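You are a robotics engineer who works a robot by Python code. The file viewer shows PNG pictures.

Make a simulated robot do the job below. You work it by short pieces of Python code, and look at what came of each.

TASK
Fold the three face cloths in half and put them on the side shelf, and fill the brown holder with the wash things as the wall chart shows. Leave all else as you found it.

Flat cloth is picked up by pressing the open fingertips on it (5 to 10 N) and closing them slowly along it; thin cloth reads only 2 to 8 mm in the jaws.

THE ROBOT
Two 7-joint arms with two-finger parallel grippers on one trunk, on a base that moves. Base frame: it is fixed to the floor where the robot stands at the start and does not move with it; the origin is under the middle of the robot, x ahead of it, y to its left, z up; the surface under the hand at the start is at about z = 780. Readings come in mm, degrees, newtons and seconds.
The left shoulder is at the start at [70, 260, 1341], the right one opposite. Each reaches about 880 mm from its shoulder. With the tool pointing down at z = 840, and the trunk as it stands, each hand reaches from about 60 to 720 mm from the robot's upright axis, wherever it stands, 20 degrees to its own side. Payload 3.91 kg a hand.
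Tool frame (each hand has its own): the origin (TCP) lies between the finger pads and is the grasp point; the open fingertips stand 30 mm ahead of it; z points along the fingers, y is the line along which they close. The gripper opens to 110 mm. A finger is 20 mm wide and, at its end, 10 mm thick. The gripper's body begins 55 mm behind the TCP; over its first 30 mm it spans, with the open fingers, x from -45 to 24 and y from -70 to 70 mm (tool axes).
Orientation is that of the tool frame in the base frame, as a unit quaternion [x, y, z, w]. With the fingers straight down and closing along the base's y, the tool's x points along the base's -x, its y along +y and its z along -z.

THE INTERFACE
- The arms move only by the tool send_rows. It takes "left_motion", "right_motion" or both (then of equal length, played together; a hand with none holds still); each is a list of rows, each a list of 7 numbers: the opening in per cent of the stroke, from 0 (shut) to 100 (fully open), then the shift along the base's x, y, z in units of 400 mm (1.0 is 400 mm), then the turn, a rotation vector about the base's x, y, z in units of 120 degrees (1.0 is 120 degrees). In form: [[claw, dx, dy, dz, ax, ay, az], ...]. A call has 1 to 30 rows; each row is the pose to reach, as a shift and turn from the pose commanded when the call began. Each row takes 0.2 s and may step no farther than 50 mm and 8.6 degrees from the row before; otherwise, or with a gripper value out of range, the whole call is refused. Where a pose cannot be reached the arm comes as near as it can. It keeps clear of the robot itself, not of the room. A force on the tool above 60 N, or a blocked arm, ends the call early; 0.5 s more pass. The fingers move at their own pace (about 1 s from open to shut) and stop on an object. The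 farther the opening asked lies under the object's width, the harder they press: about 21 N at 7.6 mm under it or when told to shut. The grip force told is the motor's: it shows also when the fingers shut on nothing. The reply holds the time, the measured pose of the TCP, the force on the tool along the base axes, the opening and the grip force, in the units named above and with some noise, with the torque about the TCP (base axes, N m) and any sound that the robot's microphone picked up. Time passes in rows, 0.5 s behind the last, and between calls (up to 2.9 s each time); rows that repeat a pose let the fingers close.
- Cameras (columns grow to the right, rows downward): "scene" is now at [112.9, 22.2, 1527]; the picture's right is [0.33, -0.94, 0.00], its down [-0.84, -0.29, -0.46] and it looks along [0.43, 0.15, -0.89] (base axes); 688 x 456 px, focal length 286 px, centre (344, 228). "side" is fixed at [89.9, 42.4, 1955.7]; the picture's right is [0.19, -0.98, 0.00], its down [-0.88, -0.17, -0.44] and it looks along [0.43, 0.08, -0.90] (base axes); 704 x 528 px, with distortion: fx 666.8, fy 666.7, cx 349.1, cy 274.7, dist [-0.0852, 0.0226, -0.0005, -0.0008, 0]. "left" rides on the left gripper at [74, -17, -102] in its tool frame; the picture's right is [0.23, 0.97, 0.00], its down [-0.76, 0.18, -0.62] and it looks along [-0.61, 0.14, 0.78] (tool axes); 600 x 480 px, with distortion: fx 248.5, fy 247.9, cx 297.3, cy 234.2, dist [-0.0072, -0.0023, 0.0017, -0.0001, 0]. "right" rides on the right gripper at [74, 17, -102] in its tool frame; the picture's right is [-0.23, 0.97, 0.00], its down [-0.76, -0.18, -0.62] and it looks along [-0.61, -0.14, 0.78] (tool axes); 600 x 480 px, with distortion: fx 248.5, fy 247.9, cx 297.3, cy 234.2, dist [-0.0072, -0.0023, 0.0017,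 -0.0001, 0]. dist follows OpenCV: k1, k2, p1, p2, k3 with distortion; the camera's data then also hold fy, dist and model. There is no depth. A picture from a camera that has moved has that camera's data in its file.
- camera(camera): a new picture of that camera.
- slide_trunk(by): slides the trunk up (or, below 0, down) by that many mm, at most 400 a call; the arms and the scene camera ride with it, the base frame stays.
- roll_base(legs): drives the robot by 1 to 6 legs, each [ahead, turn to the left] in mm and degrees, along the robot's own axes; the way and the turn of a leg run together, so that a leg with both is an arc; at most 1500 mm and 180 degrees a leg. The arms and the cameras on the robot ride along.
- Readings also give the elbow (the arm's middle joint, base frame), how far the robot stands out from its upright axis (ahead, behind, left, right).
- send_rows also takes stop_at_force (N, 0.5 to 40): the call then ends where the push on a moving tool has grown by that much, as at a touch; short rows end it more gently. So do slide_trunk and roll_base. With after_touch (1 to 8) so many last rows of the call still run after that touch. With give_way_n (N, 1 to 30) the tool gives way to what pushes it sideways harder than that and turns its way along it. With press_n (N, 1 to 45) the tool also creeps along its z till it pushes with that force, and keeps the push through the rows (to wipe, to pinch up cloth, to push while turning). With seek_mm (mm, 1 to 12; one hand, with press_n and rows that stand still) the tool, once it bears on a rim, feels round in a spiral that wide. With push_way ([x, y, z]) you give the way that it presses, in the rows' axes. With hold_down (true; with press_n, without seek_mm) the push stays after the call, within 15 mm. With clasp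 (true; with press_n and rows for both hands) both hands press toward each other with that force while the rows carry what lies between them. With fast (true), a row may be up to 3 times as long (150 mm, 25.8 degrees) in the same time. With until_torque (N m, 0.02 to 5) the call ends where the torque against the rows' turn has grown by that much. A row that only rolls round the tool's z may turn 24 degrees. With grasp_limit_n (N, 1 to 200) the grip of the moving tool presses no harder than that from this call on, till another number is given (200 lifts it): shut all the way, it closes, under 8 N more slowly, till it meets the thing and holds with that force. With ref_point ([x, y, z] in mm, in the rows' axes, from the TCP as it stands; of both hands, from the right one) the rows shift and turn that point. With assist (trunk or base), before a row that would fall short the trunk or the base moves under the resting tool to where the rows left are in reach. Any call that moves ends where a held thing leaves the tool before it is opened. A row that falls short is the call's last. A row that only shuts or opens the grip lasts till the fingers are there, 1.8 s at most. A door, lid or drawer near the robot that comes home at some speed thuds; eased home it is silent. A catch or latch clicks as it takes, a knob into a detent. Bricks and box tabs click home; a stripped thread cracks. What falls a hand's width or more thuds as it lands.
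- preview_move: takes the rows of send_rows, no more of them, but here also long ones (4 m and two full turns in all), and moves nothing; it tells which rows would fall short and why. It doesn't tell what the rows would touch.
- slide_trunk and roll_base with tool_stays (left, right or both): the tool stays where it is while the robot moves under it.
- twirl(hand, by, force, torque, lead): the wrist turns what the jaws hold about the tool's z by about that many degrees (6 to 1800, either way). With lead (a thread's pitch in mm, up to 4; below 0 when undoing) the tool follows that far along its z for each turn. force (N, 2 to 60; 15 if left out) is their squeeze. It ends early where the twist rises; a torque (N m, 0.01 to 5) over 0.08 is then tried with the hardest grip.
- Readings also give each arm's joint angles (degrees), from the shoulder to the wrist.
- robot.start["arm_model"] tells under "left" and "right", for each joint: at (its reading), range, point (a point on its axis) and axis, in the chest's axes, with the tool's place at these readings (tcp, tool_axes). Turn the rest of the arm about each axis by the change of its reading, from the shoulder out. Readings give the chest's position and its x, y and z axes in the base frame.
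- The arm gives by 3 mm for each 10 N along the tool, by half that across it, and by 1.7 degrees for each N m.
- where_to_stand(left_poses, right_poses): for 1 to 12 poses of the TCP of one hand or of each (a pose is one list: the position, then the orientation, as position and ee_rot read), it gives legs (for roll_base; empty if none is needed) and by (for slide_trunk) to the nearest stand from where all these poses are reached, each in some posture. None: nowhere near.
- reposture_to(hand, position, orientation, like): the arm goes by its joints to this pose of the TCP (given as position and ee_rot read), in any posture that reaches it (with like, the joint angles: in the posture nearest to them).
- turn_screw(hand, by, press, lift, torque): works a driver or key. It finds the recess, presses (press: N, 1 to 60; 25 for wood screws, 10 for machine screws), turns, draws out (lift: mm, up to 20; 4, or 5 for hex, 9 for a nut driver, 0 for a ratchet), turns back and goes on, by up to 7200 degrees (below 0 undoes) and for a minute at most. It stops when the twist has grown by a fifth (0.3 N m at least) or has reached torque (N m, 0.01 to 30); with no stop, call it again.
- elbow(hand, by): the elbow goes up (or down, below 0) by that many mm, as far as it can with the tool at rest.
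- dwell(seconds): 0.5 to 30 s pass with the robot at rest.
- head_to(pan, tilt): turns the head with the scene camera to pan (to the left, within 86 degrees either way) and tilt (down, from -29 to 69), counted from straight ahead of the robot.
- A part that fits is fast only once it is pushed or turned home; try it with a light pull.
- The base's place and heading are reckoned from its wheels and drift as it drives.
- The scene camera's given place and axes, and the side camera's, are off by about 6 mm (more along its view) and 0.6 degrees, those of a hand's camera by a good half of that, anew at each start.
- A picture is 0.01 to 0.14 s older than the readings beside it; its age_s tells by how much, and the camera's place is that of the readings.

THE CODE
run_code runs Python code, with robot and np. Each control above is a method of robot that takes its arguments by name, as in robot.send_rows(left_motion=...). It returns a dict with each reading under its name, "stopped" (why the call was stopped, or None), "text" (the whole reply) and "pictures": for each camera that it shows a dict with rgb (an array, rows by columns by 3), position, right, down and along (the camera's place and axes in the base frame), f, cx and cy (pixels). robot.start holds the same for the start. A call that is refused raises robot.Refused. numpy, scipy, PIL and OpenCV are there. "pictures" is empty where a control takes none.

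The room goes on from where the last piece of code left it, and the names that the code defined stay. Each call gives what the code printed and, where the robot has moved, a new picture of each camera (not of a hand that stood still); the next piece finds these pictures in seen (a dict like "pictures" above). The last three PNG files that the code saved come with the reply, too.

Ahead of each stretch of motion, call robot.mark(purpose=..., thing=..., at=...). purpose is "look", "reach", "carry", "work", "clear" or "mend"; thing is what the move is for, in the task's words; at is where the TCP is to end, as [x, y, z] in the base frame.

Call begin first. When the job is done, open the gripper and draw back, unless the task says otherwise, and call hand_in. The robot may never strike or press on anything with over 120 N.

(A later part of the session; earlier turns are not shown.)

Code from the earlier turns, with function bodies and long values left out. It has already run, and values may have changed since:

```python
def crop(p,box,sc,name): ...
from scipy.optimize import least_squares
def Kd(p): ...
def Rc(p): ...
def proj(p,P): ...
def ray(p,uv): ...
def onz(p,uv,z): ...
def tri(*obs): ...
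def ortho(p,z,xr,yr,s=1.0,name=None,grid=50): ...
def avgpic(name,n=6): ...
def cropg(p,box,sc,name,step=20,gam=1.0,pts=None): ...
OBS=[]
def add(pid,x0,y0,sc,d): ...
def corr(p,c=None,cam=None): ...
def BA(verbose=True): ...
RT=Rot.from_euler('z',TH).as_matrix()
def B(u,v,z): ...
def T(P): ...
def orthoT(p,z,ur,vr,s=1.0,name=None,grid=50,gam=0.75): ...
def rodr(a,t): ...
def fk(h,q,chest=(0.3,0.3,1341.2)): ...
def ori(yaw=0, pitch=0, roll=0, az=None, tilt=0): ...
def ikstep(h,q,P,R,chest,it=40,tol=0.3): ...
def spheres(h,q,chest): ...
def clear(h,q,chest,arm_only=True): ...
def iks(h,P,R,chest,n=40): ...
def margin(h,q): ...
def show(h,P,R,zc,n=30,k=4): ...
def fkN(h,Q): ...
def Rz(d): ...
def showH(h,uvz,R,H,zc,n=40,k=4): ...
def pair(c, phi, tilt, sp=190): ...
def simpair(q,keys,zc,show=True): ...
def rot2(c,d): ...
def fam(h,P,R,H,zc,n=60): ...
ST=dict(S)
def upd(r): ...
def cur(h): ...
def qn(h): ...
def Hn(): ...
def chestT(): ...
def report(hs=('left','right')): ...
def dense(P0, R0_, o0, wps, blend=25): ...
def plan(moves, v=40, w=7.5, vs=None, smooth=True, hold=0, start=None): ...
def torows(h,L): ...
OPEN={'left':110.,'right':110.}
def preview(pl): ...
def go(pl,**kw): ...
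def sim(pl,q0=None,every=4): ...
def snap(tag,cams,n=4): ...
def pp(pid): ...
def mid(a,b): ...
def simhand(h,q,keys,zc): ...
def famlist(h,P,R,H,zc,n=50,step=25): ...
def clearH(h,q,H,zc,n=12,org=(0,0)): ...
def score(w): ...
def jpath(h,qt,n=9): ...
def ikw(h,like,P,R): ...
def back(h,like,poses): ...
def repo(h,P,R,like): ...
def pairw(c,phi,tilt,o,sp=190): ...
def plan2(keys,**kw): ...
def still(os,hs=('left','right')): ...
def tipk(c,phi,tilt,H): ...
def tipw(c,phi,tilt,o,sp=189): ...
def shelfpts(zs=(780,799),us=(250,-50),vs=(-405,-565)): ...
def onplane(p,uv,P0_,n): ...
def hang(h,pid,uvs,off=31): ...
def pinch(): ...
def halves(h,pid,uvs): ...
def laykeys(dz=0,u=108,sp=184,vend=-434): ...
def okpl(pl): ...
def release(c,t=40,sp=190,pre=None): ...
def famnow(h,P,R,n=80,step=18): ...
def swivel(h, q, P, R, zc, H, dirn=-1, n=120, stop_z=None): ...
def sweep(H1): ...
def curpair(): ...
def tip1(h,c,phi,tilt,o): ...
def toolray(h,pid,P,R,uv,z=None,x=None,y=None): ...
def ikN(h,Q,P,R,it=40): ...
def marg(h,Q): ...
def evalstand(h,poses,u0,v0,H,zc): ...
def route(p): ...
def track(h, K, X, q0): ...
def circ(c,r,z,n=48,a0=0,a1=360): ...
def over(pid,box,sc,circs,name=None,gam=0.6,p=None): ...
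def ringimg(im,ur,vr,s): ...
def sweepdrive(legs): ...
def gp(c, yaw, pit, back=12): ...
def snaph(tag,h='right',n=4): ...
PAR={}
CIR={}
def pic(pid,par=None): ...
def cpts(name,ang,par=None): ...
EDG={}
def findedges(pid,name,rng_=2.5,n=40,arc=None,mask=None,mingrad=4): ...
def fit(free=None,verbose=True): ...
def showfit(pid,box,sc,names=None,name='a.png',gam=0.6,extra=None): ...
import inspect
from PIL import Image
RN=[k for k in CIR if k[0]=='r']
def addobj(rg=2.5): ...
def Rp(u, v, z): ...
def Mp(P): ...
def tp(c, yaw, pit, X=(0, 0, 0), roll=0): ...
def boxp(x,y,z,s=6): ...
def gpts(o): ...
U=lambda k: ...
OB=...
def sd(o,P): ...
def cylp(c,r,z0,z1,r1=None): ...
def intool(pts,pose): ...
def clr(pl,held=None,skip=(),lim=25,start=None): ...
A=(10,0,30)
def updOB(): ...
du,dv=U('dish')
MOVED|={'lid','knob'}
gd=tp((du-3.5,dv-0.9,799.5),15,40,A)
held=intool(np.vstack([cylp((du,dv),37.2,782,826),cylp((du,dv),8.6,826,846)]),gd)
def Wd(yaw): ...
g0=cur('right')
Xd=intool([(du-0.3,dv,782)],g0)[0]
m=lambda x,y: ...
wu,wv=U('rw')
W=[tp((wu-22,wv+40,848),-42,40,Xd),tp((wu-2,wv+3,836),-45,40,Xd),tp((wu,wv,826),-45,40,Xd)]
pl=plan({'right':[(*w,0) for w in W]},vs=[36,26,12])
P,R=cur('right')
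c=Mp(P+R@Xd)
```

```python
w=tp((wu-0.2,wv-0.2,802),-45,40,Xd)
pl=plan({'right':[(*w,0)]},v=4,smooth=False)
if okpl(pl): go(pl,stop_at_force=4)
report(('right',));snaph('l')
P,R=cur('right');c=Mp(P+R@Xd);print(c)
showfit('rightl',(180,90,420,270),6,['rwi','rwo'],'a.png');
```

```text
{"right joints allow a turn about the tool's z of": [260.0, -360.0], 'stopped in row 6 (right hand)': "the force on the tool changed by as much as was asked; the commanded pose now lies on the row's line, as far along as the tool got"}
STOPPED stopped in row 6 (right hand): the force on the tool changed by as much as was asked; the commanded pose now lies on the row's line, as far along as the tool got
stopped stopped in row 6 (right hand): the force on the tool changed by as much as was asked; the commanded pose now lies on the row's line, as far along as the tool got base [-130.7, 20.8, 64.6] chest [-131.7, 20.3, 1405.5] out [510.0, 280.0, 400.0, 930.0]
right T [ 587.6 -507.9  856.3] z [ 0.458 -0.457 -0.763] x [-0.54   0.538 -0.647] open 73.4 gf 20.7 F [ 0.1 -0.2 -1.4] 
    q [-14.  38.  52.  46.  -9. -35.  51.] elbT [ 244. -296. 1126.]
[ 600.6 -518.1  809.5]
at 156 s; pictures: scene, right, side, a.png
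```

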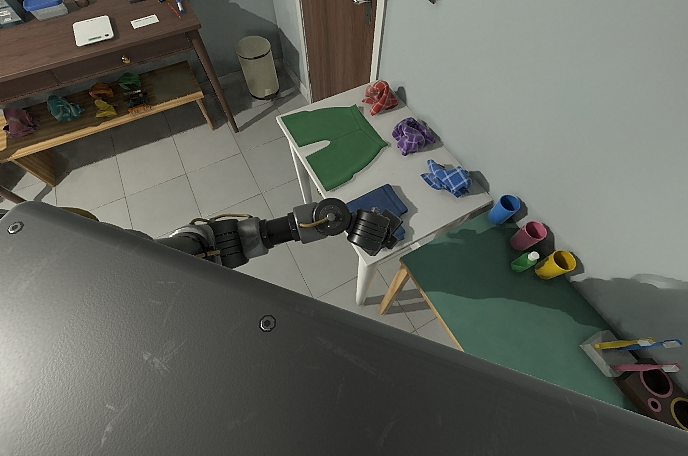

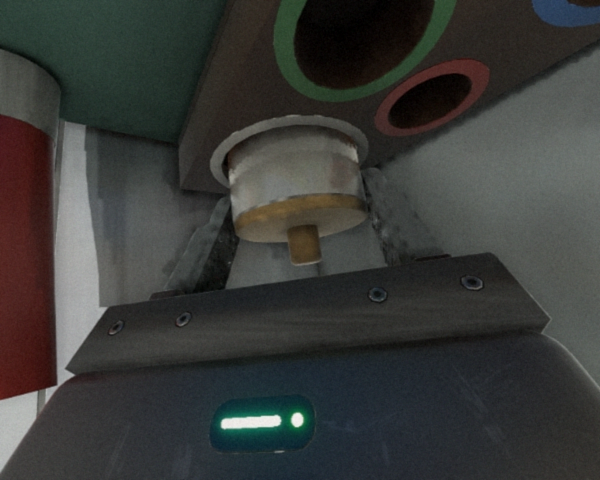

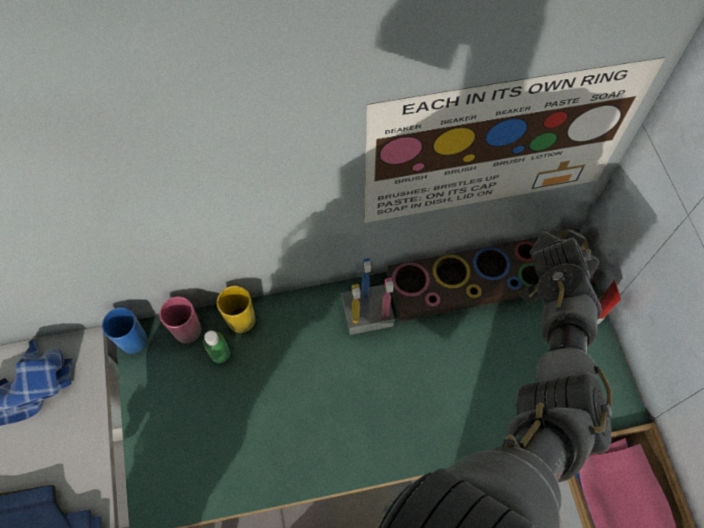

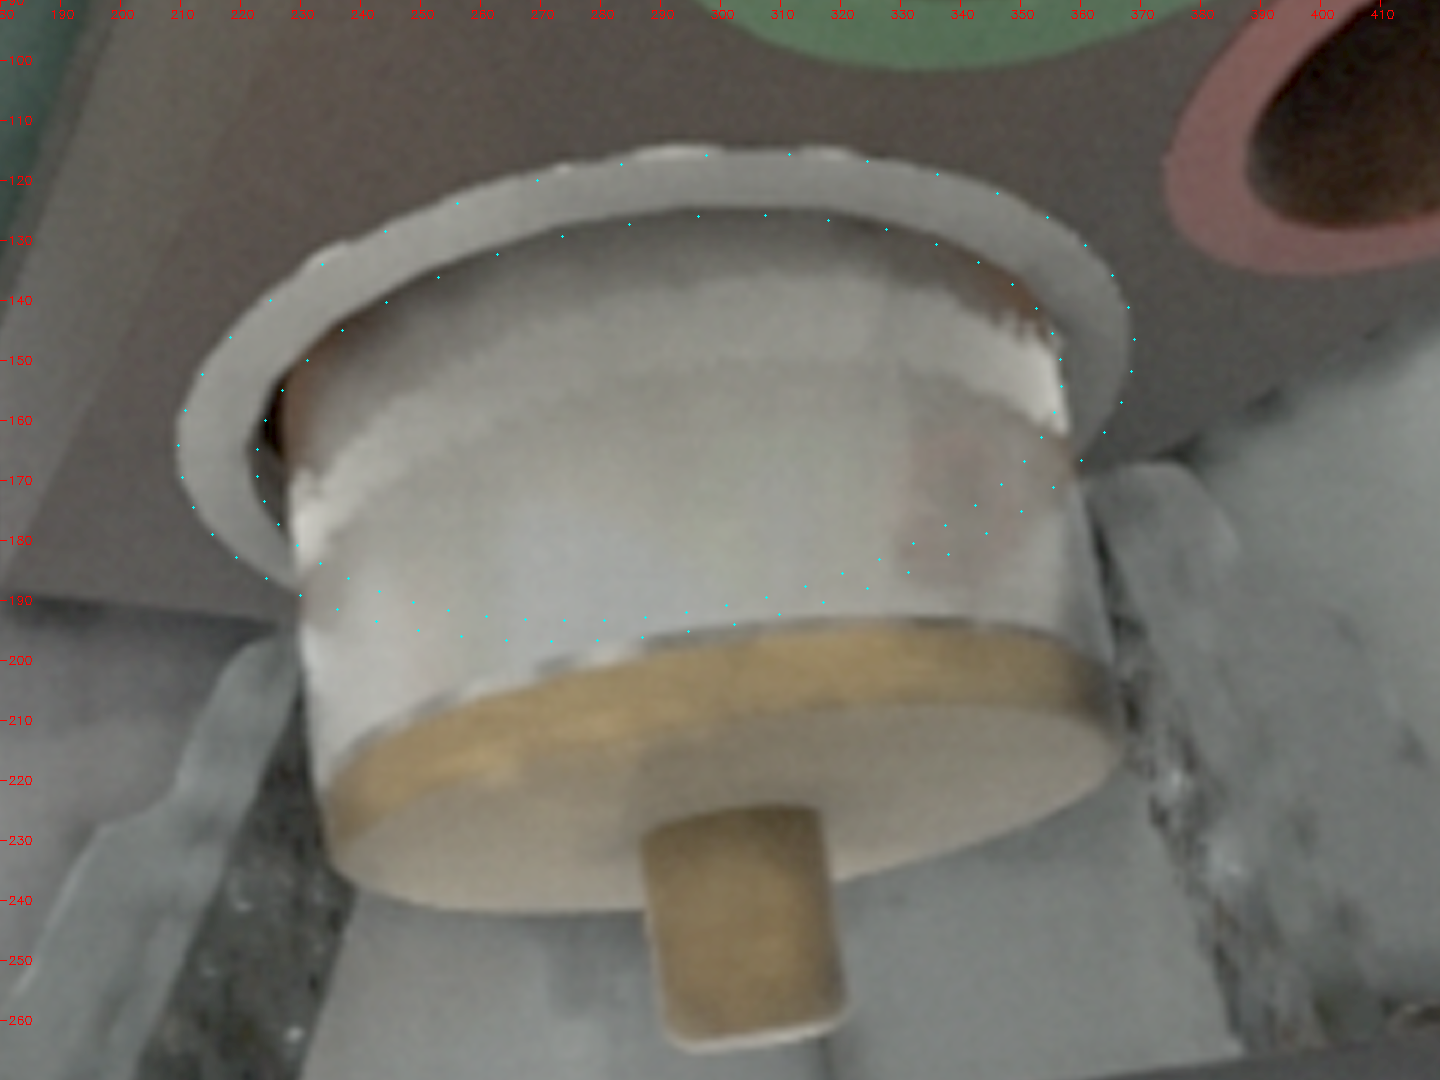

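```python
for pid in('rightk','rightl'):
    m=(lambda x,y:(y<150 and x<230) or y<115 or x>362) if pid=='rightk' else (lambda x,y:y<175 and not(x>350 and x<362 and y>140))
    for n in ['rgi','rgo','rri','rro']: findedges(pid,n,rng_=2.5,n=32)
    for n in ['rwi','rwo']: findedges(pid,n,rng_=2.5,n=32,arc=(50,220))
PAR.update(tube_u=476,tube_v=-544,Rt=14,ztc=803)
CIR.update(tb=('tube_u','tube_v','zt','Rt'),tc=('tube_u','tube_v','ztc','Rt'))
fit()
tt=np.array([B(PAR['tube1_u'],PAR['tube1_v'],PAR['tube1_z']),B(PAR['tube2_u'],PAR['tube2_v'],PAR['tube2_z'])]);print(T(tt[0]),T(tt[1]))
a=showfit('rightj',(30,140,130,315),6,['tb','tc'],None,extra=tt)
b=showfit('rightk',(0,0,100,360),1050/360,['tb','tc'],None,extra=tt)
c=showfit('sideb',(575,270,635,335),1050/65,['tb','tc'],None,extra=tt)
h=min(x.shape[0] for x in(a,b,c));Image.fromarray(np.hstack([x[:h] for x in(a,b,c)])).save('a.png')
print([ (o[0],o[1],o[2]) for o in OBS if o[1].startswith('tube')])
```

```text
scene [ 2.51  1.1  -4.59  0.06 -0.22  0.24]
side [ 1.14  0.85  2.28 -0.16  0.51  0.09]
left [ 2.06 -0.61  1.98  0.12 -0.24 -0.01]
right [ 1.99  0.34  0.27 -0.23  0.48  0.68]
{'d1_0': np.float64(0.52), 'd1_1': np.float64(-3.76), 'd1_2': np.float64(0.36), 'd4_0': np.float64(0.82), 'd4_1': np.float64(1.87), 'd4_2': np.float64(-0.2)} {'R_g': np.float64(26.1), 'R_k': np.float64(35.7), 'R_r': np.float64(22.6), 'R_s': np.float64(14.2), 'R_w': np.float64(45.6), 'Rd': np.float64(37.1), 'Rk': np.float64(28.9), 'Rkn': np.float64(8.6), 'Rl': np.float64(37.1), 'Rlc': np.float64(11.1), 'Rs': np.float64(24.2), 'r_g': np.float64(19.9), 'r_k': np.float64(29.1), 'r_r': np.float64(16.3), 'r_s': np.float64(7.7), 'r_w': np.float64(39.4), 'rd': np.float64(33.6), 'zd': np.float64(821.0), 'zh': np.float64(816.6), 'zk': np.float64(872.4), 'zkn':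 np.float64(812.9), 'zl': np.float64(793.0), 'zl0': np.float64(788.1), 'zlc': np.float64(874.4), 'zs': np.float64(800.4), 'zt': np.float64(782.9)}
{'sideb': 0.12, 'right0': 0.15, 'right2': 0.15, 'right3': 0.15, 'left3': 0.18, 'scene1': 0.12, 'scene4': 0.13, 'sceneb': 0.14, 'rightb': 0.43, 'rightd': 0.19, 'rightj': 0.2, 'rightk': 0.24, 'rightl': 0.2, 'scene0': 0.23, 'left0': 0.11, 'side0': 0.22, 'right1': 0.28, 'left1': 0.17, 'left2': 0.15, 'side2': 0.31, 'left': 2.1}
[ 494.7 -545.3  912.3] [ 460.5 -544.7  909.2]
[('right0', 'tube2', array([117.8, 286.5])), ('scene0', 'tube1', array([533.3, 195.3])), ('scene0', 'tube2', array([537.4, 207.1])), ('side0', 'tube1', array([614.5, 280. ])), ('side0', 'tube2', array([620.8, 298.2])), ('scene1', 'tube1', array([519.2, 209. ])), ('scene1', 'tube2', array([522.4, 220. ]))]
at 156 s; pictures: a.png
```

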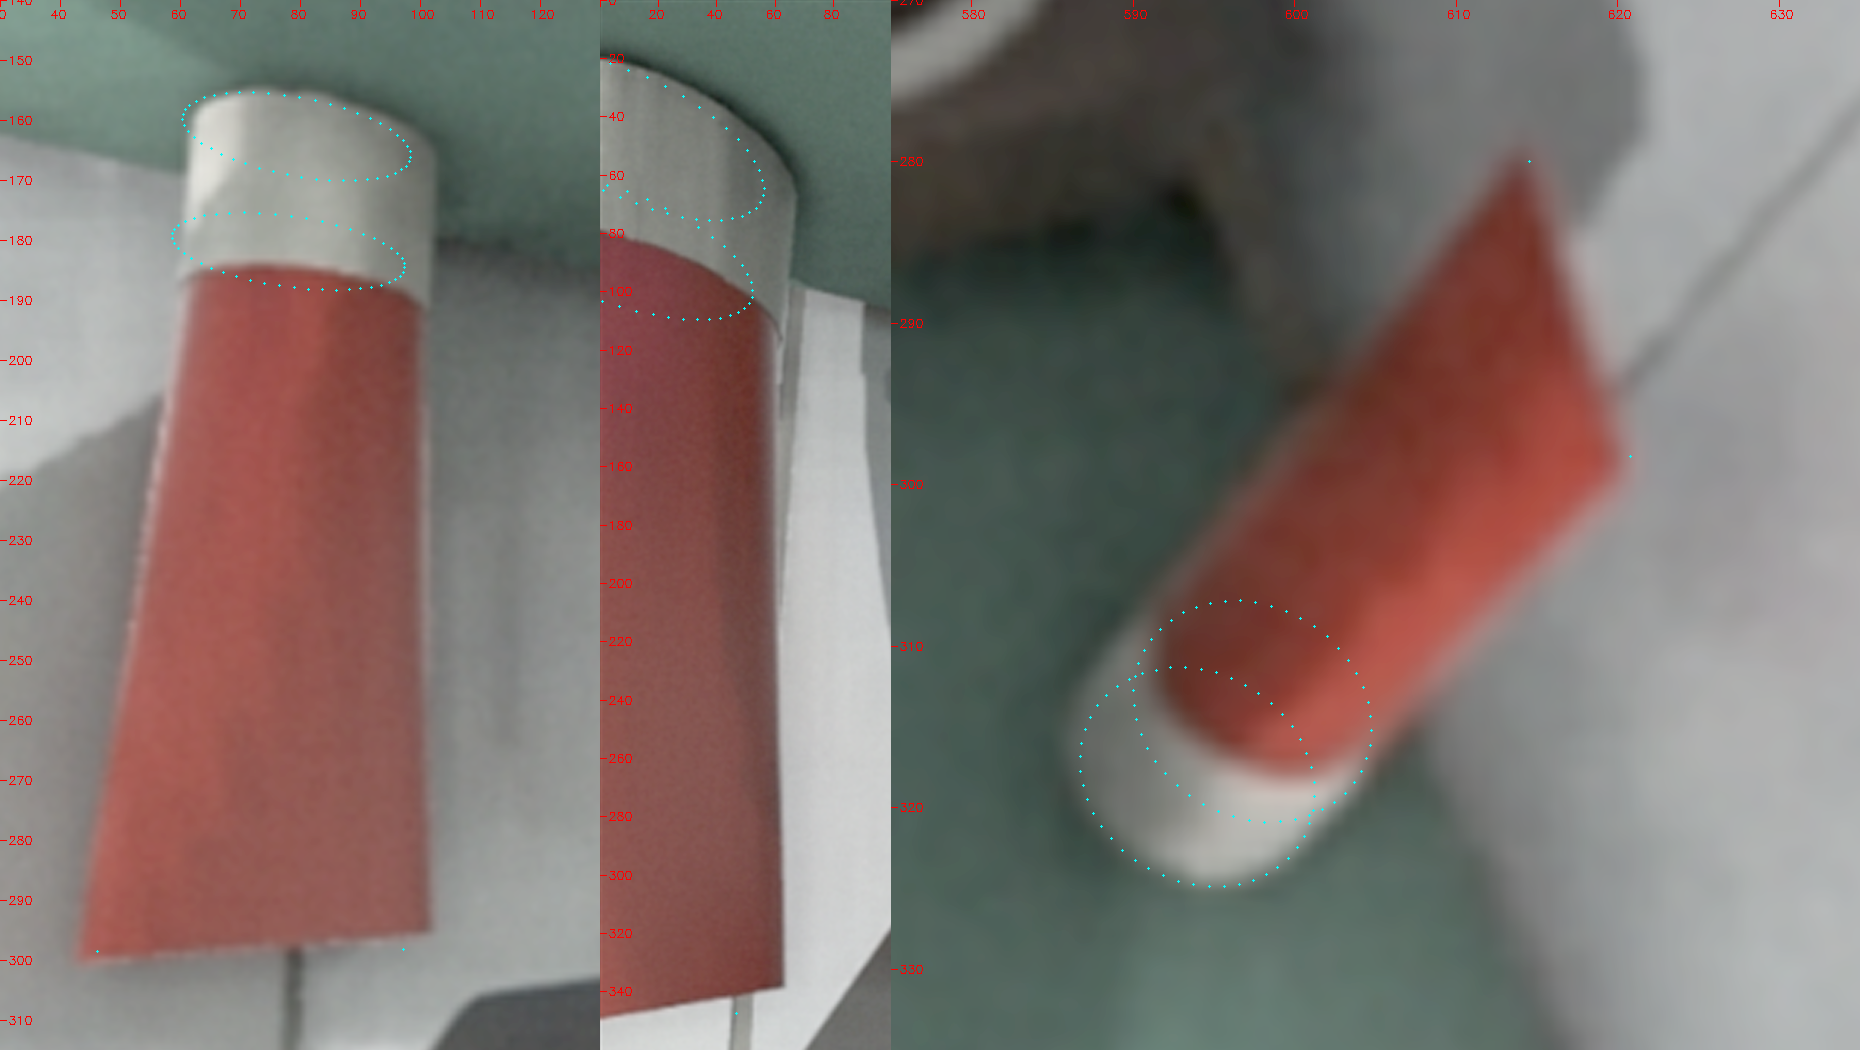

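```python
OBS[:]=[o for o in OBS if not o[1].startswith('tube')]
OBS+=[('rightj','tube1',np.array([101.8,295.2])),('rightj','tube2',np.array([43,300.5])),('rightk','tube1',np.array([62.5,338.])),('sideb','tube1',np.array([614.2,278.6])),('sideb','tube2',np.array([621.3,298.5]))]
PAR.update(tube_u=478,tube_v=-542.5,Rt=15,ztc=812,Rt2=14.3)
CIR['tc']=('tube_u','tube_v','ztc','Rt2')
for it in range(3):
    rg=[4,3,2][it]
    findedges('rightj','tb',rng_=rg,n=24,arc=(20,190));findedges('rightj','tc',rng_=rg,n=20,arc=(40,170))
    findedges('rightk','tb',rng_=rg*1.5,n=24,arc=(-10,130));findedges('rightk','tc',rng_=rg*1.5,n=20,arc=(10,120))
    findedges('rightl','tb',rng_=rg*1.5,n=24,arc=(-10,130));findedges('rightl','tc',rng_=rg*1.5,n=20,arc=(10,120))
    findedges('sideb','tb',rng_=1.5,n=24,arc=(60,220))
    fit(verbose=False)
print({k:round(PAR[k],1) for k in PAR if k.startswith('tube') or k in('Rt','Rt2','ztc','zt','rr_u','rr_v','r_r')})
tt=np.array([B(PAR['tube1_u'],PAR['tube1_v'],PAR['tube1_z']),B(PAR['tube2_u'],PAR['tube2_v'],PAR['tube2_z'])])
a=showfit('rightj',(30,140,130,315),6,['tb','tc'],None,extra=tt)
b=showfit('rightl',(0,30,100,400),1050/370,['tb','tc'],None,extra=tt)
c=showfit('sideb',(575,270,635,335),1050/65,['tb','tc'],None,extra=tt)
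h=min(x.shape[0] for x in(a,b,c));Image.fromarray(np.hstack([x[:h] for x in(a,b,c)])).save('a.png')
```

```text
{'rr_u': np.float64(626.3), 'rr_v': np.float64(-447.6), 'tube1_u': np.float64(498.9), 'tube1_v': np.float64(-547.3), 'tube1_z': np.float64(909.9), 'tube2_u': np.float64(458.8), 'tube2_v': np.float64(-544.6), 'tube2_z': np.float64(910.5), 'r_r': np.float64(16.3), 'zt': np.float64(782.5), 'tube_u': np.float64(478.6), 'tube_v': np.float64(-544.6), 'Rt': np.float64(15.2), 'ztc': np.float64(811.0), 'Rt2': np.float64(15.6)}
at 156 s; pictures: a.png
```

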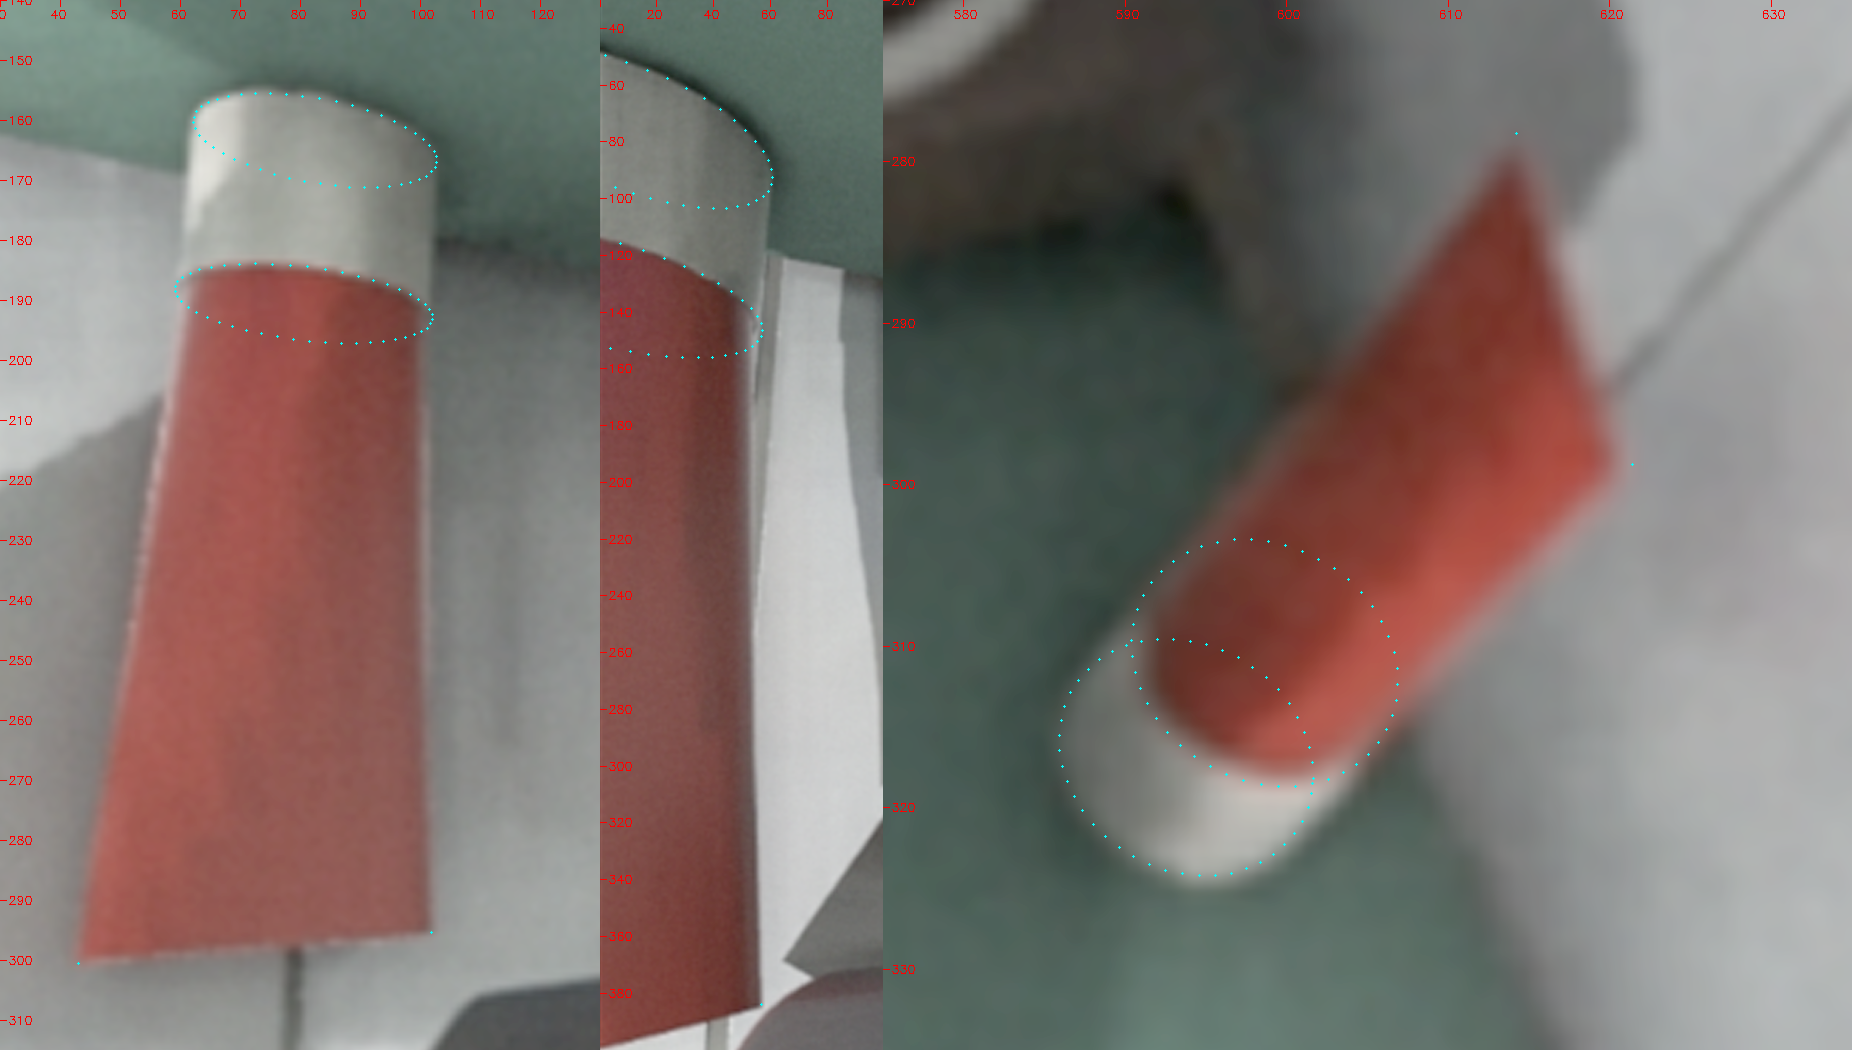

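```python
OB['dish']=('c',(600.6,-518.1),37.2,809,854);OB['knob']=('c',(600.6,-518.1),8.6,850,875);MOVED|={'dish'}
tu,tv=478.7,-545.2
OB['tube']=('b',(tu-20,tu+20),(tv-8,tv+8),(840,911));OB['tubec']=('c',(tu,tv),15.5,781,845)
yw=-93.5;fw=np.array([np.cos(np.radians(yw)),np.sin(np.radians(yw))])
gt=tp((*(np.array([tu,tv])-5*fw),854),yw,40,A)
P,R=cur('right')
w1=(P-28*R[:,2]+[0,0,14],R);w2=tp((530,-455,880),-62,40,A);w3=(gt[0]+B(*(-45*fw),18),gt[1])
pl=plan({'right':[(*w1,84),(*w2,72),(*w3,62)]},vs=[16,32,30],start={'right':(P,R,84)})
clr(pl,lim=30);q=sim(pl);pl2=plan({'right':[(*gt,60)]},v=15,start={'right':(*w3,62)});clr(pl2,start=w3);q=sim(pl2,q0=q)
Xt=intool([(tu,tv,782.5)],gt)[0];print(Xt)
heldt=intool(np.vstack([cylp((tu,tv),15.2,782.5,811)]+[np.c_[tu+(14*(1-t))*np.cos(a)+20*t*np.sign(np.cos(a)),tv+14*(1-t)*np.sin(a),np.full(len(a),811+99*t)] for a in[np.arange(0.1,6.28,0.4)] for t in np.linspace(0,1,8)]),gt)
ru,rv=U('rr')
for yaw in(0,-5,-10,-15,-20):
    w=tp((ru,rv,784),yaw,40,Xt);print(yaw,end=' ');clr({'right':[(*w,46)]},start=w,lim=30)
def Wt(yaw): return [tp((tu,tv+6,800),yw,40,Xt),tp((495,-490,835),-80,40,Xt),tp((560,-435,845),-40,40,Xt),tp((ru-6,rv+2,838),yaw,40,Xt),tp((ru,rv,826),yaw,40,Xt)]
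pl3=plan({'right':[(*w,36) for w in Wt(-12)]},vs=[16,32,35,30,12],start={'right':(*gt,36)});clr(pl3,heldt,start=gt,skip=('tube','tubec','table'),lim=30);sim(pl3,q0=q)
print(okpl({'right':pl['right']+pl2['right']+pl3['right']}))
```

```text
rows 11 clear {'dish': (4.5, 'fing', 1), 'wallR': (9.2, 'fing', 1), 'wallB': (11.5, 'fing', 1), 'hold': (13.1, 'fing', 1), 'tube': (25.8, 'fing', 1)}
sim right 11 rows; end [-20.  32.  43.  72.  22. -81.  73.] min wall,tab,body,err,marg [ 89. 128. 201.   0.  34.] elbT [ 306. -366. 1106.]
rows 5 clear {'tube': (9.6, 'fing', 5), 'wallR': (15.3, 'fing', 5), 'tubec': (17.4, 'fing', 5)}
sim right 5 rows; end [-18.  33.  49.  61.  18. -72.  71.] min wall,tab,body,err,marg [ 92. 149. 219.   0.  35.] elbT [ 321. -364. 1108.]
[52.1 -0.  88. ]
0 rows 1 clear {'dish': (5.1, 'fing', 1), 'wallB': (20.2, 'fing', 1), 'knob': (21.9, 'fing', 1)}
-5 rows 1 clear {'dish': (4.2, 'fing', 1), 'wallB': (17.7, 'fing', 1), 'knob': (23.8, 'fing', 1)}
-10 rows 1 clear {'dish': (3.8, 'fing', 1), 'wallB': (14.8, 'fing', 1), 'knob': (25.2, 'fing', 1)}
-15 rows 1 clear {'dish': (3.9, 'fing', 1), 'wallB': (12.1, 'fing', 1), 'knob': (26.2, 'fing', 1)}
-20 rows 1 clear {'dish': (4.3, 'fing', 1), 'wallB': (9.6, 'fing', 1), 'knob': (27.0, 'fing', 1)}
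rows 15 clear {'hold': (10.0, 'held', 15), 'wallR': (13.4, 'held', 1), 'wallB': (14.8, 'fing', 15), 'dish': (22.3, 'held', 14)}
sim right 15 rows; end [-16.  35.  70.  63. -41. -37.  32.] min wall,tab,body,err,marg [ 86. 157. 185.   0.  36.] elbT [ 332. -374. 1119.]
True
at 156 s; pictures: scene, side
```

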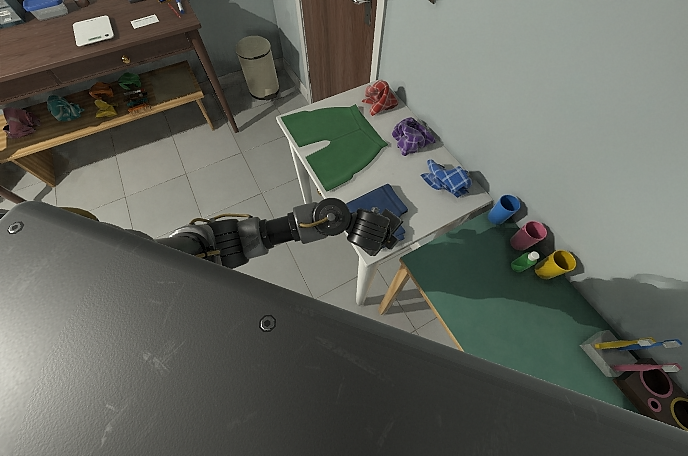

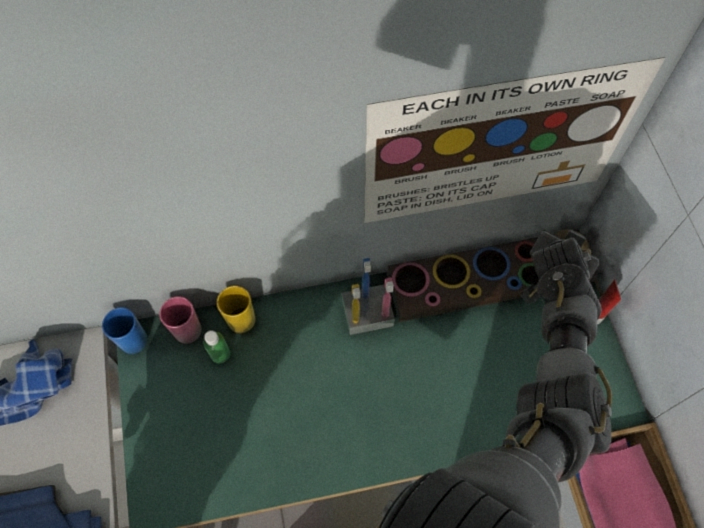

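```python
gt=tp((*(np.array([tu,tv])-5*fw),856),yw,40,A);w3=(gt[0]+B(*(-42*fw),16),gt[1])
robot.mark(purpose='clear',thing='soap dish',at=w1[0].tolist())
upd(robot.send_rows(**still([84],('right',))));OPEN['right']=84;print(ST['right_opening'])
pl=plan({'right':[(*w1,84),(*w2,72),(*w3,62)]},vs=[16,32,30])
if ST['right_opening']>81 and okpl(pl):
    robot.mark(purpose='reach',thing='paste',at=gt[0].tolist());go(pl)
report(('right',));snaph('m')
showfit('rightm',(220,40,380,280),4,['tb','tc'],'a.png',extra=tt);
```

```text
84.4
{"right joints allow a turn about the tool's z of": [240.0, -360.0]}
stopped None base [-130.7, 20.8, 64.6] chest [-132.7, 20.7, 1405.6] out [510.0, 280.0, 400.0, 860.0]
right T [ 479.6 -486.1  902.2] z [-0.037 -0.638 -0.769] x [ 0.051  0.768 -0.639] open 62.4 gf 0.0 F [ 0.3 -0.3 -0.3] 
    q [-20.  32.  44.  71.  23. -80.  71.] elbT [ 194. -292. 1105.]
at 159 s; pictures: scene, right, side, a.png
```

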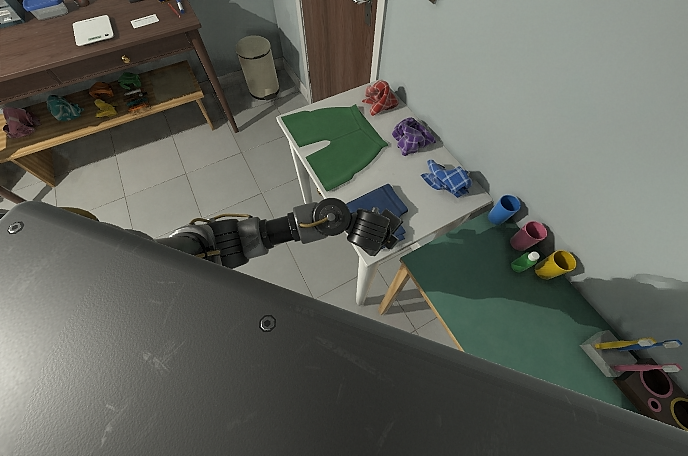

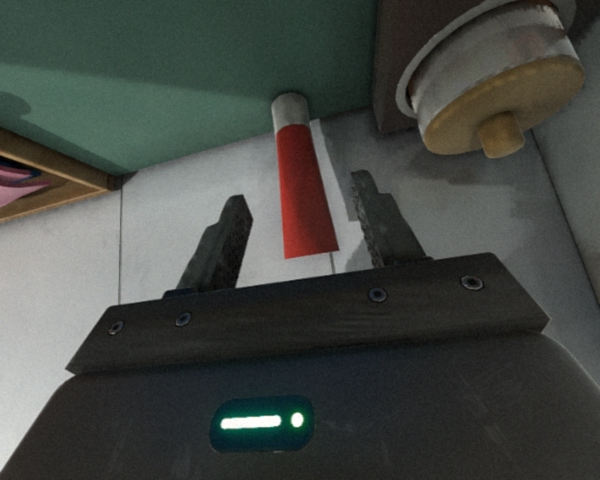

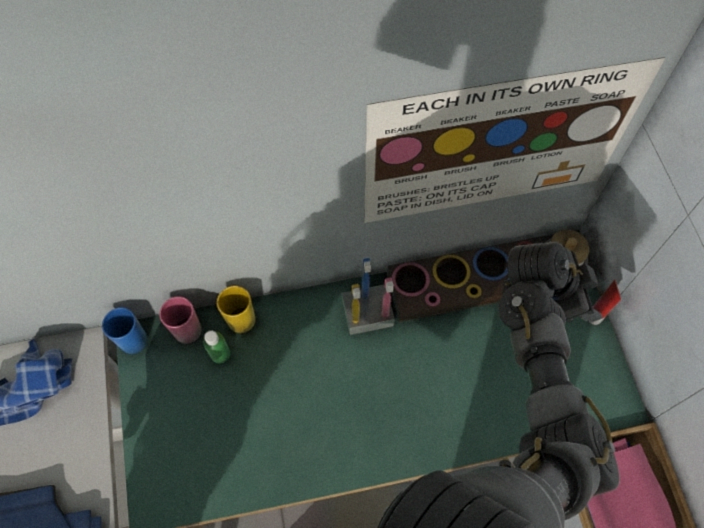

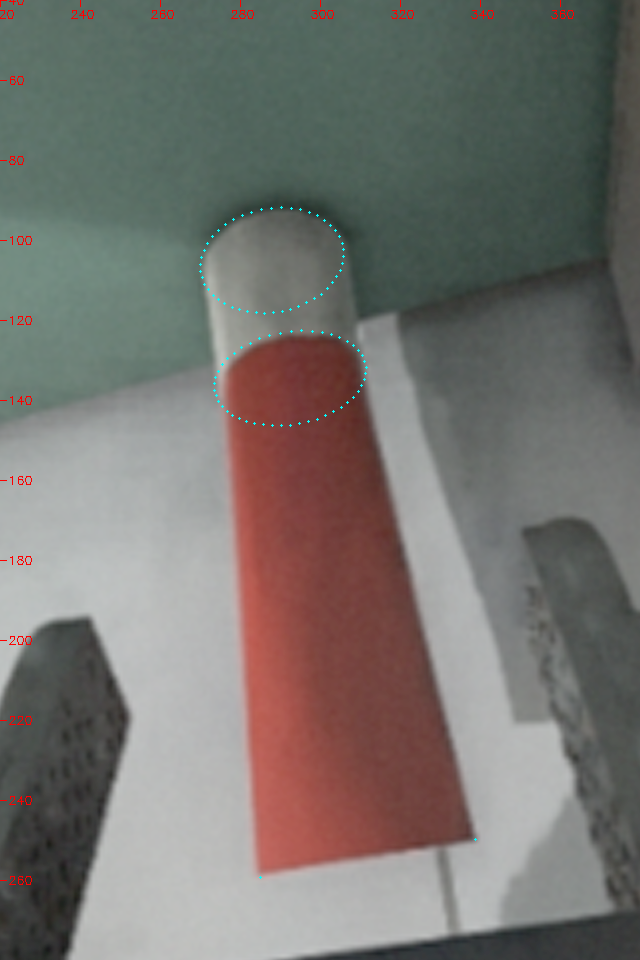

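```python
pl=plan({'right':[(*gt,56)]},v=14);clr(pl)
if okpl(pl):
    go(pl)
    if not ST['stopped']:
        upd(robot.send_rows(**still([0],('right',)),grasp_limit_n=14));OPEN['right']=0
report(('right',));snaph('n')
showfit('rightn',(220,40,380,300),4,['tb','tc'],'a.png',extra=tt);
```

```text
rows 5 clear {'tube': (7.6, 'fing', 5), 'wallR': (15.4, 'fing', 5), 'tubec': (17.0, 'fing', 5)}
{"right joints allow a turn about the tool's z of": [240.0, -360.0]}
stopped None base [-130.7, 20.8, 64.6] chest [-132.4, 20.7, 1405.6] out [510.0, 280.0, 400.0, 880.0]
right T [ 477.8 -527.7  885.2] z [-0.041 -0.643 -0.765] x [ 0.047  0.764 -0.644] open 36.4 gf 12.7 F [-0.  -0.1  0.7] 
    q [-17.  33.  49.  60.  19. -72.  69.] elbT [ 211. -290. 1108.]
at 162 s; pictures: scene, right, side, a.png
```

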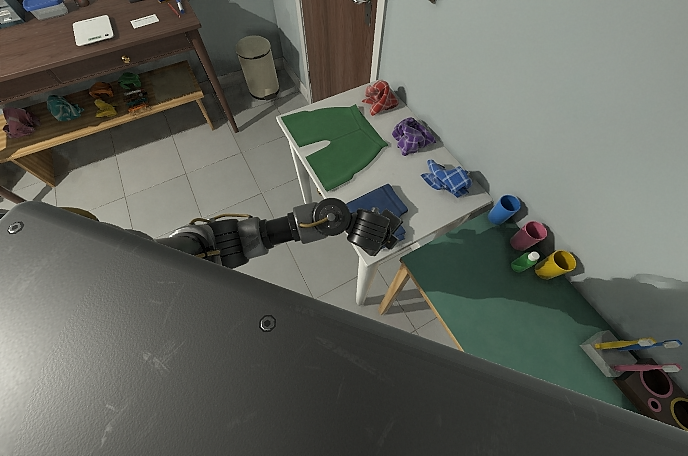

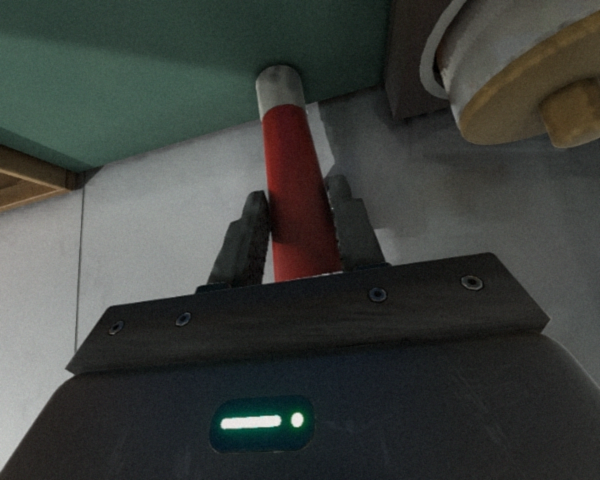

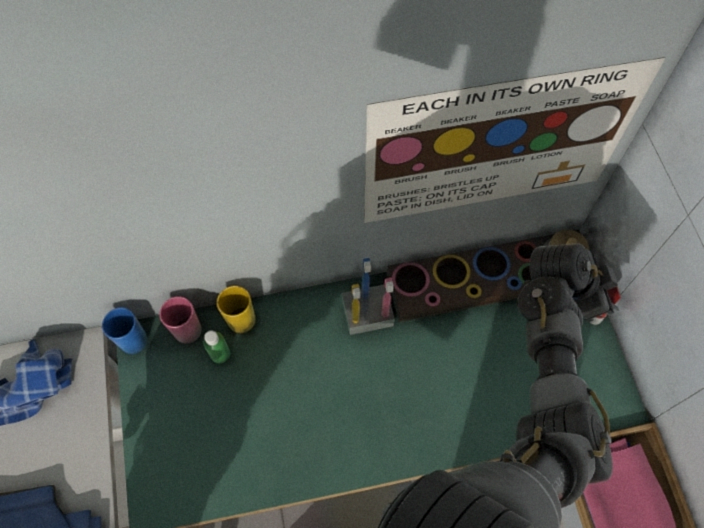

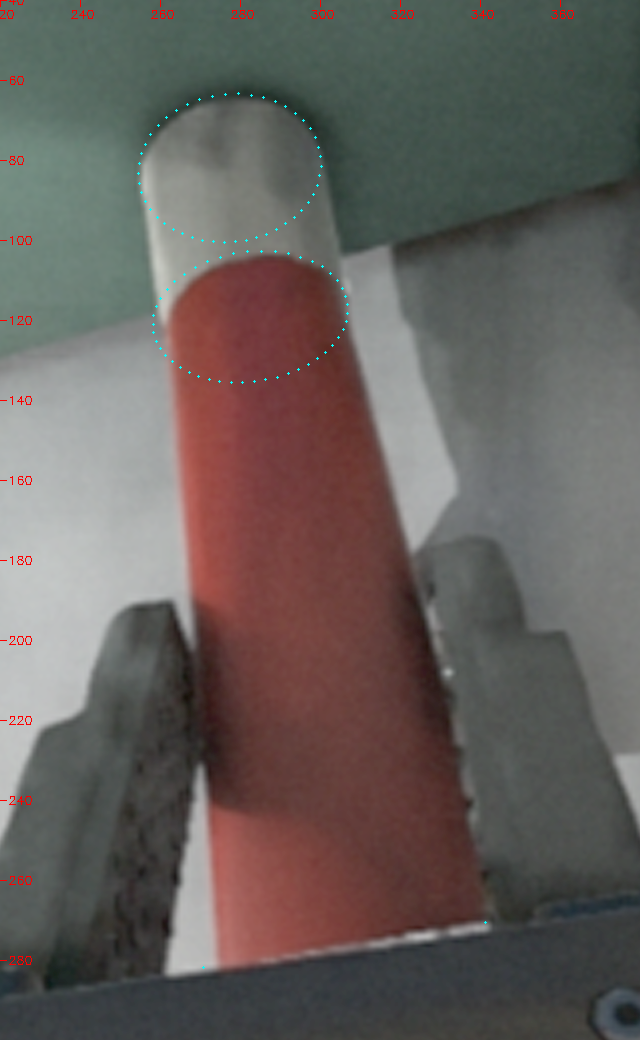

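```python
g0=cur('right');Xt=intool([(tu,tv-0.3,782.5)],g0)[0];print(Xt)
OB.pop('tube');OB.pop('tubec');ru,rv=U('rr')
pl=plan({'right':[(*w,0) for w in Wt(-10)]},vs=[16,32,35,28,12])
clr({'right':[(p,r,36) for p,r,o in pl['right']]},heldt,skip=('table',),lim=30)
if okpl(pl):
    robot.mark(purpose='carry',thing='paste',at=tp((ru,rv,787),-10,40,Xt)[0].tolist());go(pl)
report(('right',));snaph('o')
P,R=cur('right');c=Mp(P+R@Xt);print(c,ru,rv)
showfit('righto',(225,15,335,145),8,RN,'a.png',extra=np.vstack([circ(c[:2],15,c[2]),circ(c[:2],15,c[2]+28.5)]));
```

```text
[53.  -0.4 89.6]
rows 15 clear {'hold': (11.8, 'held', 15), 'wallR': (13.6, 'held', 1), 'wallB': (16.0, 'held', 15), 'dish': (22.6, 'held', 14)}
{"right joints allow a turn about the tool's z of": [330.0, -300.0]}
stopped None base [-130.7, 20.8, 64.6] chest [-132.3, 20.8, 1405.8] out [510.0, 280.0, 400.0, 900.0]
right T [ 607.8 -444.9  928.4] z [ 0.632 -0.115 -0.766] x [-0.755  0.129 -0.642] open 36.4 gf 12.3 F [-0.4  0.2 -1.1] 
    q [-17.  36.  69.  62. -42. -35.  33.] elbT [ 219. -309. 1126.]
[ 626.2 -448.4  825.7] 626.2823572388642 -447.6259135690726
at 165 s; pictures: scene, right, side, a.png
```

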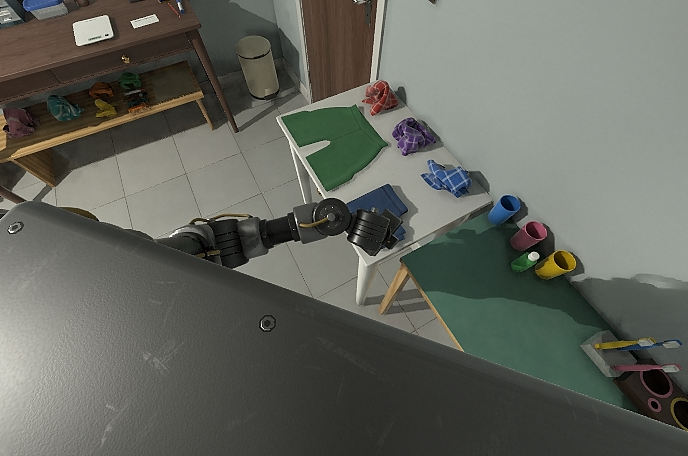

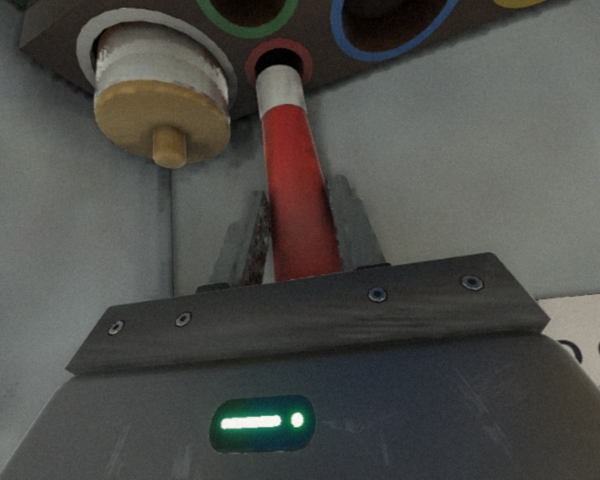

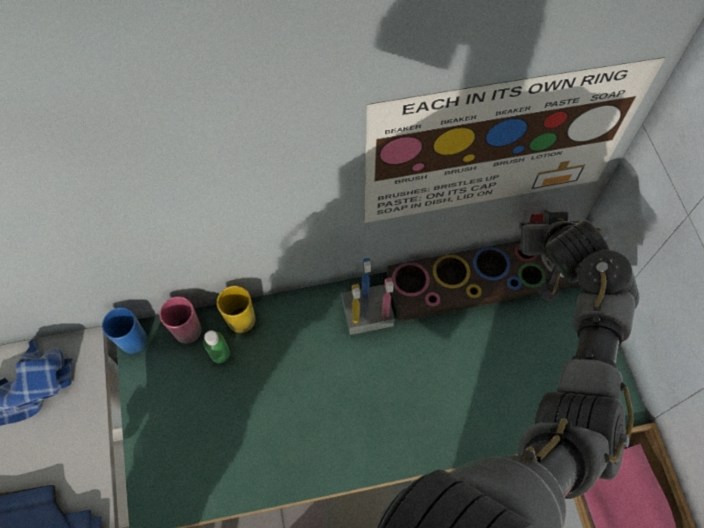

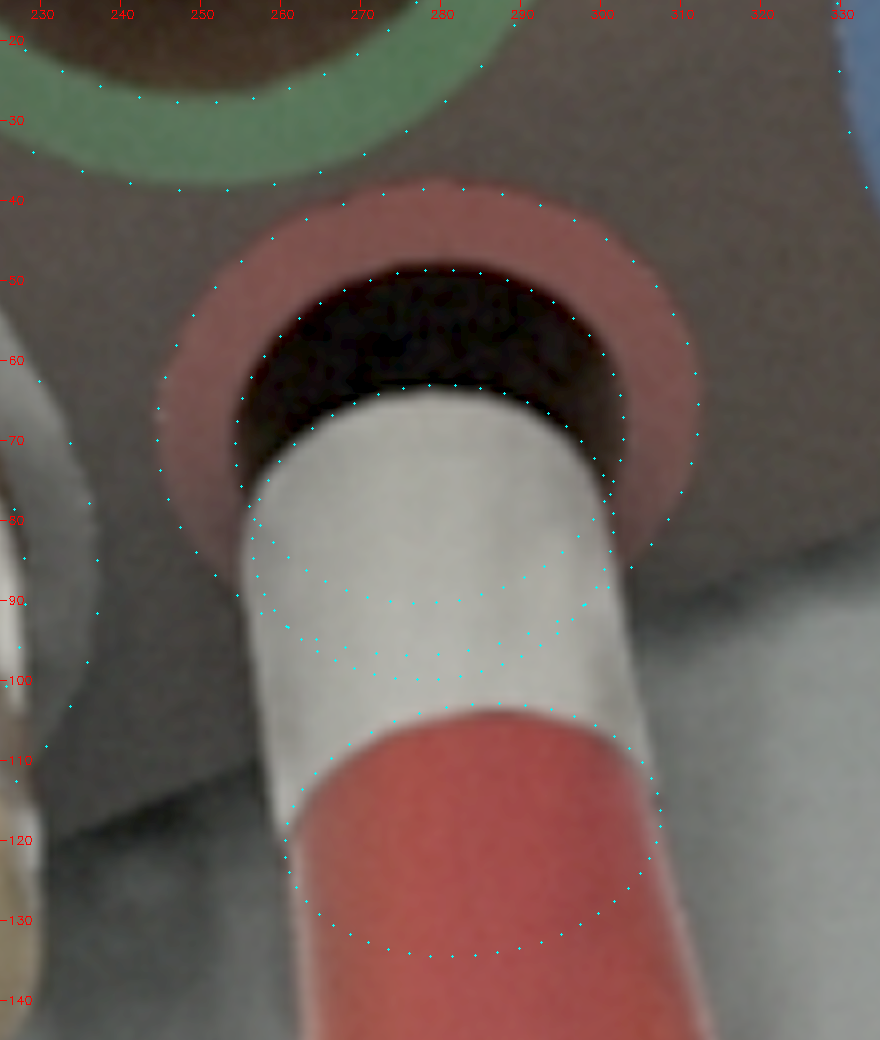

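```python
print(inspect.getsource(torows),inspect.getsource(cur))
def lfit(pid,specs,c0,rg=2.5,it=3):
    # specs: [(z,r,(a0,a1))]; fits one centre (u,v) to the edges
    c=np.array(c0[:2],float);q=pic(pid)
    for _ in range(it):
        E=[]
        for z,r,arc in specs:
            CIR['_t']=(c[0],c[1],z,r);findedges(pid,'_t',rng_=rg,n=30,arc=arc);E.append((z,r,*EDG.pop((pid,'_t'))))
        def res(x):
            return np.concatenate([((proj(q,np.c_[x[0]+r*np.cos(a),x[1]+r*np.sin(a),np.full(len(a),z)]@RT.T)-e)*nn).sum(1) for z,r,a,e,nn in E if len(a)])
        s=least_squares(res,c,loss='cauchy',f_scale=0.6);c=s.x
    CIR.pop('_t');print(pid,'centre',c.round(2),'n',len(s.fun),'med',np.median(np.abs(s.fun)).round(2));return c
zh=PAR['zh']
cr=lfit('righto',[(zh,PAR['r_r'],(70,270)),(zh,PAR['R_r'],(60,280))],(ru,rv))
for r in(14.8,15.1,15.4): cc=lfit('righto',[(c[2],r,(85,255))],c)
```

```text
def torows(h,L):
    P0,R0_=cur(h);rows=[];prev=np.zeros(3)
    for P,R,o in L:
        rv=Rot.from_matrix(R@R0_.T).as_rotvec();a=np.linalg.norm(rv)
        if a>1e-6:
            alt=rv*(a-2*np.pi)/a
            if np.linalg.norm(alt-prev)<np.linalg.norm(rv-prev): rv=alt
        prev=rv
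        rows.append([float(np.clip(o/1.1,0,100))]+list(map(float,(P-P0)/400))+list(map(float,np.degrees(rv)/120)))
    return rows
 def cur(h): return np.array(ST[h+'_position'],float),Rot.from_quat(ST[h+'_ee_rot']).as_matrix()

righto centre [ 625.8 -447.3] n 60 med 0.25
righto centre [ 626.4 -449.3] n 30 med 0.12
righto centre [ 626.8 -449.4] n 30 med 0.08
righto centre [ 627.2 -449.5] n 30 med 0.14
at 165 s; pictures: none, as the robot has not moved
```

```python
def insert(d,z0,zend,force=4,v=5):
    P,R=cur('right');d=B(d[0],d[1],0)
    pl=plan({'right':[(P+d+[0,0,-3],R,0),(P+d+[0,0,zend-z0],R,0)]},vs=[3.8,v],smooth=False)
    if okpl(pl): go(pl,stop_at_force=force)
    report(('right',));print('bottom z',round(z0+cur('right')[0][2]-P[2],1))
insert(np.array([625.8,-447.3])-[626.8,-449.4],c[2],782)
snaph('p');showfit('rightp',(205,55,355,205),6,['rri','rro'],'a.png');
```

```text
{"right joints allow a turn about the tool's z of": [310.0, -300.0], 'stopped in row 10 (right hand)': "the force on the tool changed by as much as was asked; the commanded pose now lies on the row's line, as far along as the tool got"}
STOPPED stopped in row 10 (right hand): the force on the tool changed by as much as was asked; the commanded pose now lies on the row's line, as far along as the tool got
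stopped stopped in row 10 (right hand): the force on the tool changed by as much as was asked; the commanded pose now lies on the row's line, as far along as the tool got base [-130.7, 20.8, 64.6] chest [-131.9, 20.6, 1405.7] out [510.0, 280.0, 400.0, 900.0]
right T [ 607.6 -443.   893.4] z [ 0.635 -0.116 -0.763] x [-0.752  0.13  -0.646] open 36.4 gf 12.5 F [ 0.   0.  -0.2] 
    q [-16.  36.  66.  55. -37. -30.  29.] elbT [ 225. -302. 1122.]
bottom z 790.7
at 168 s; pictures: scene, right, side, a.png
```

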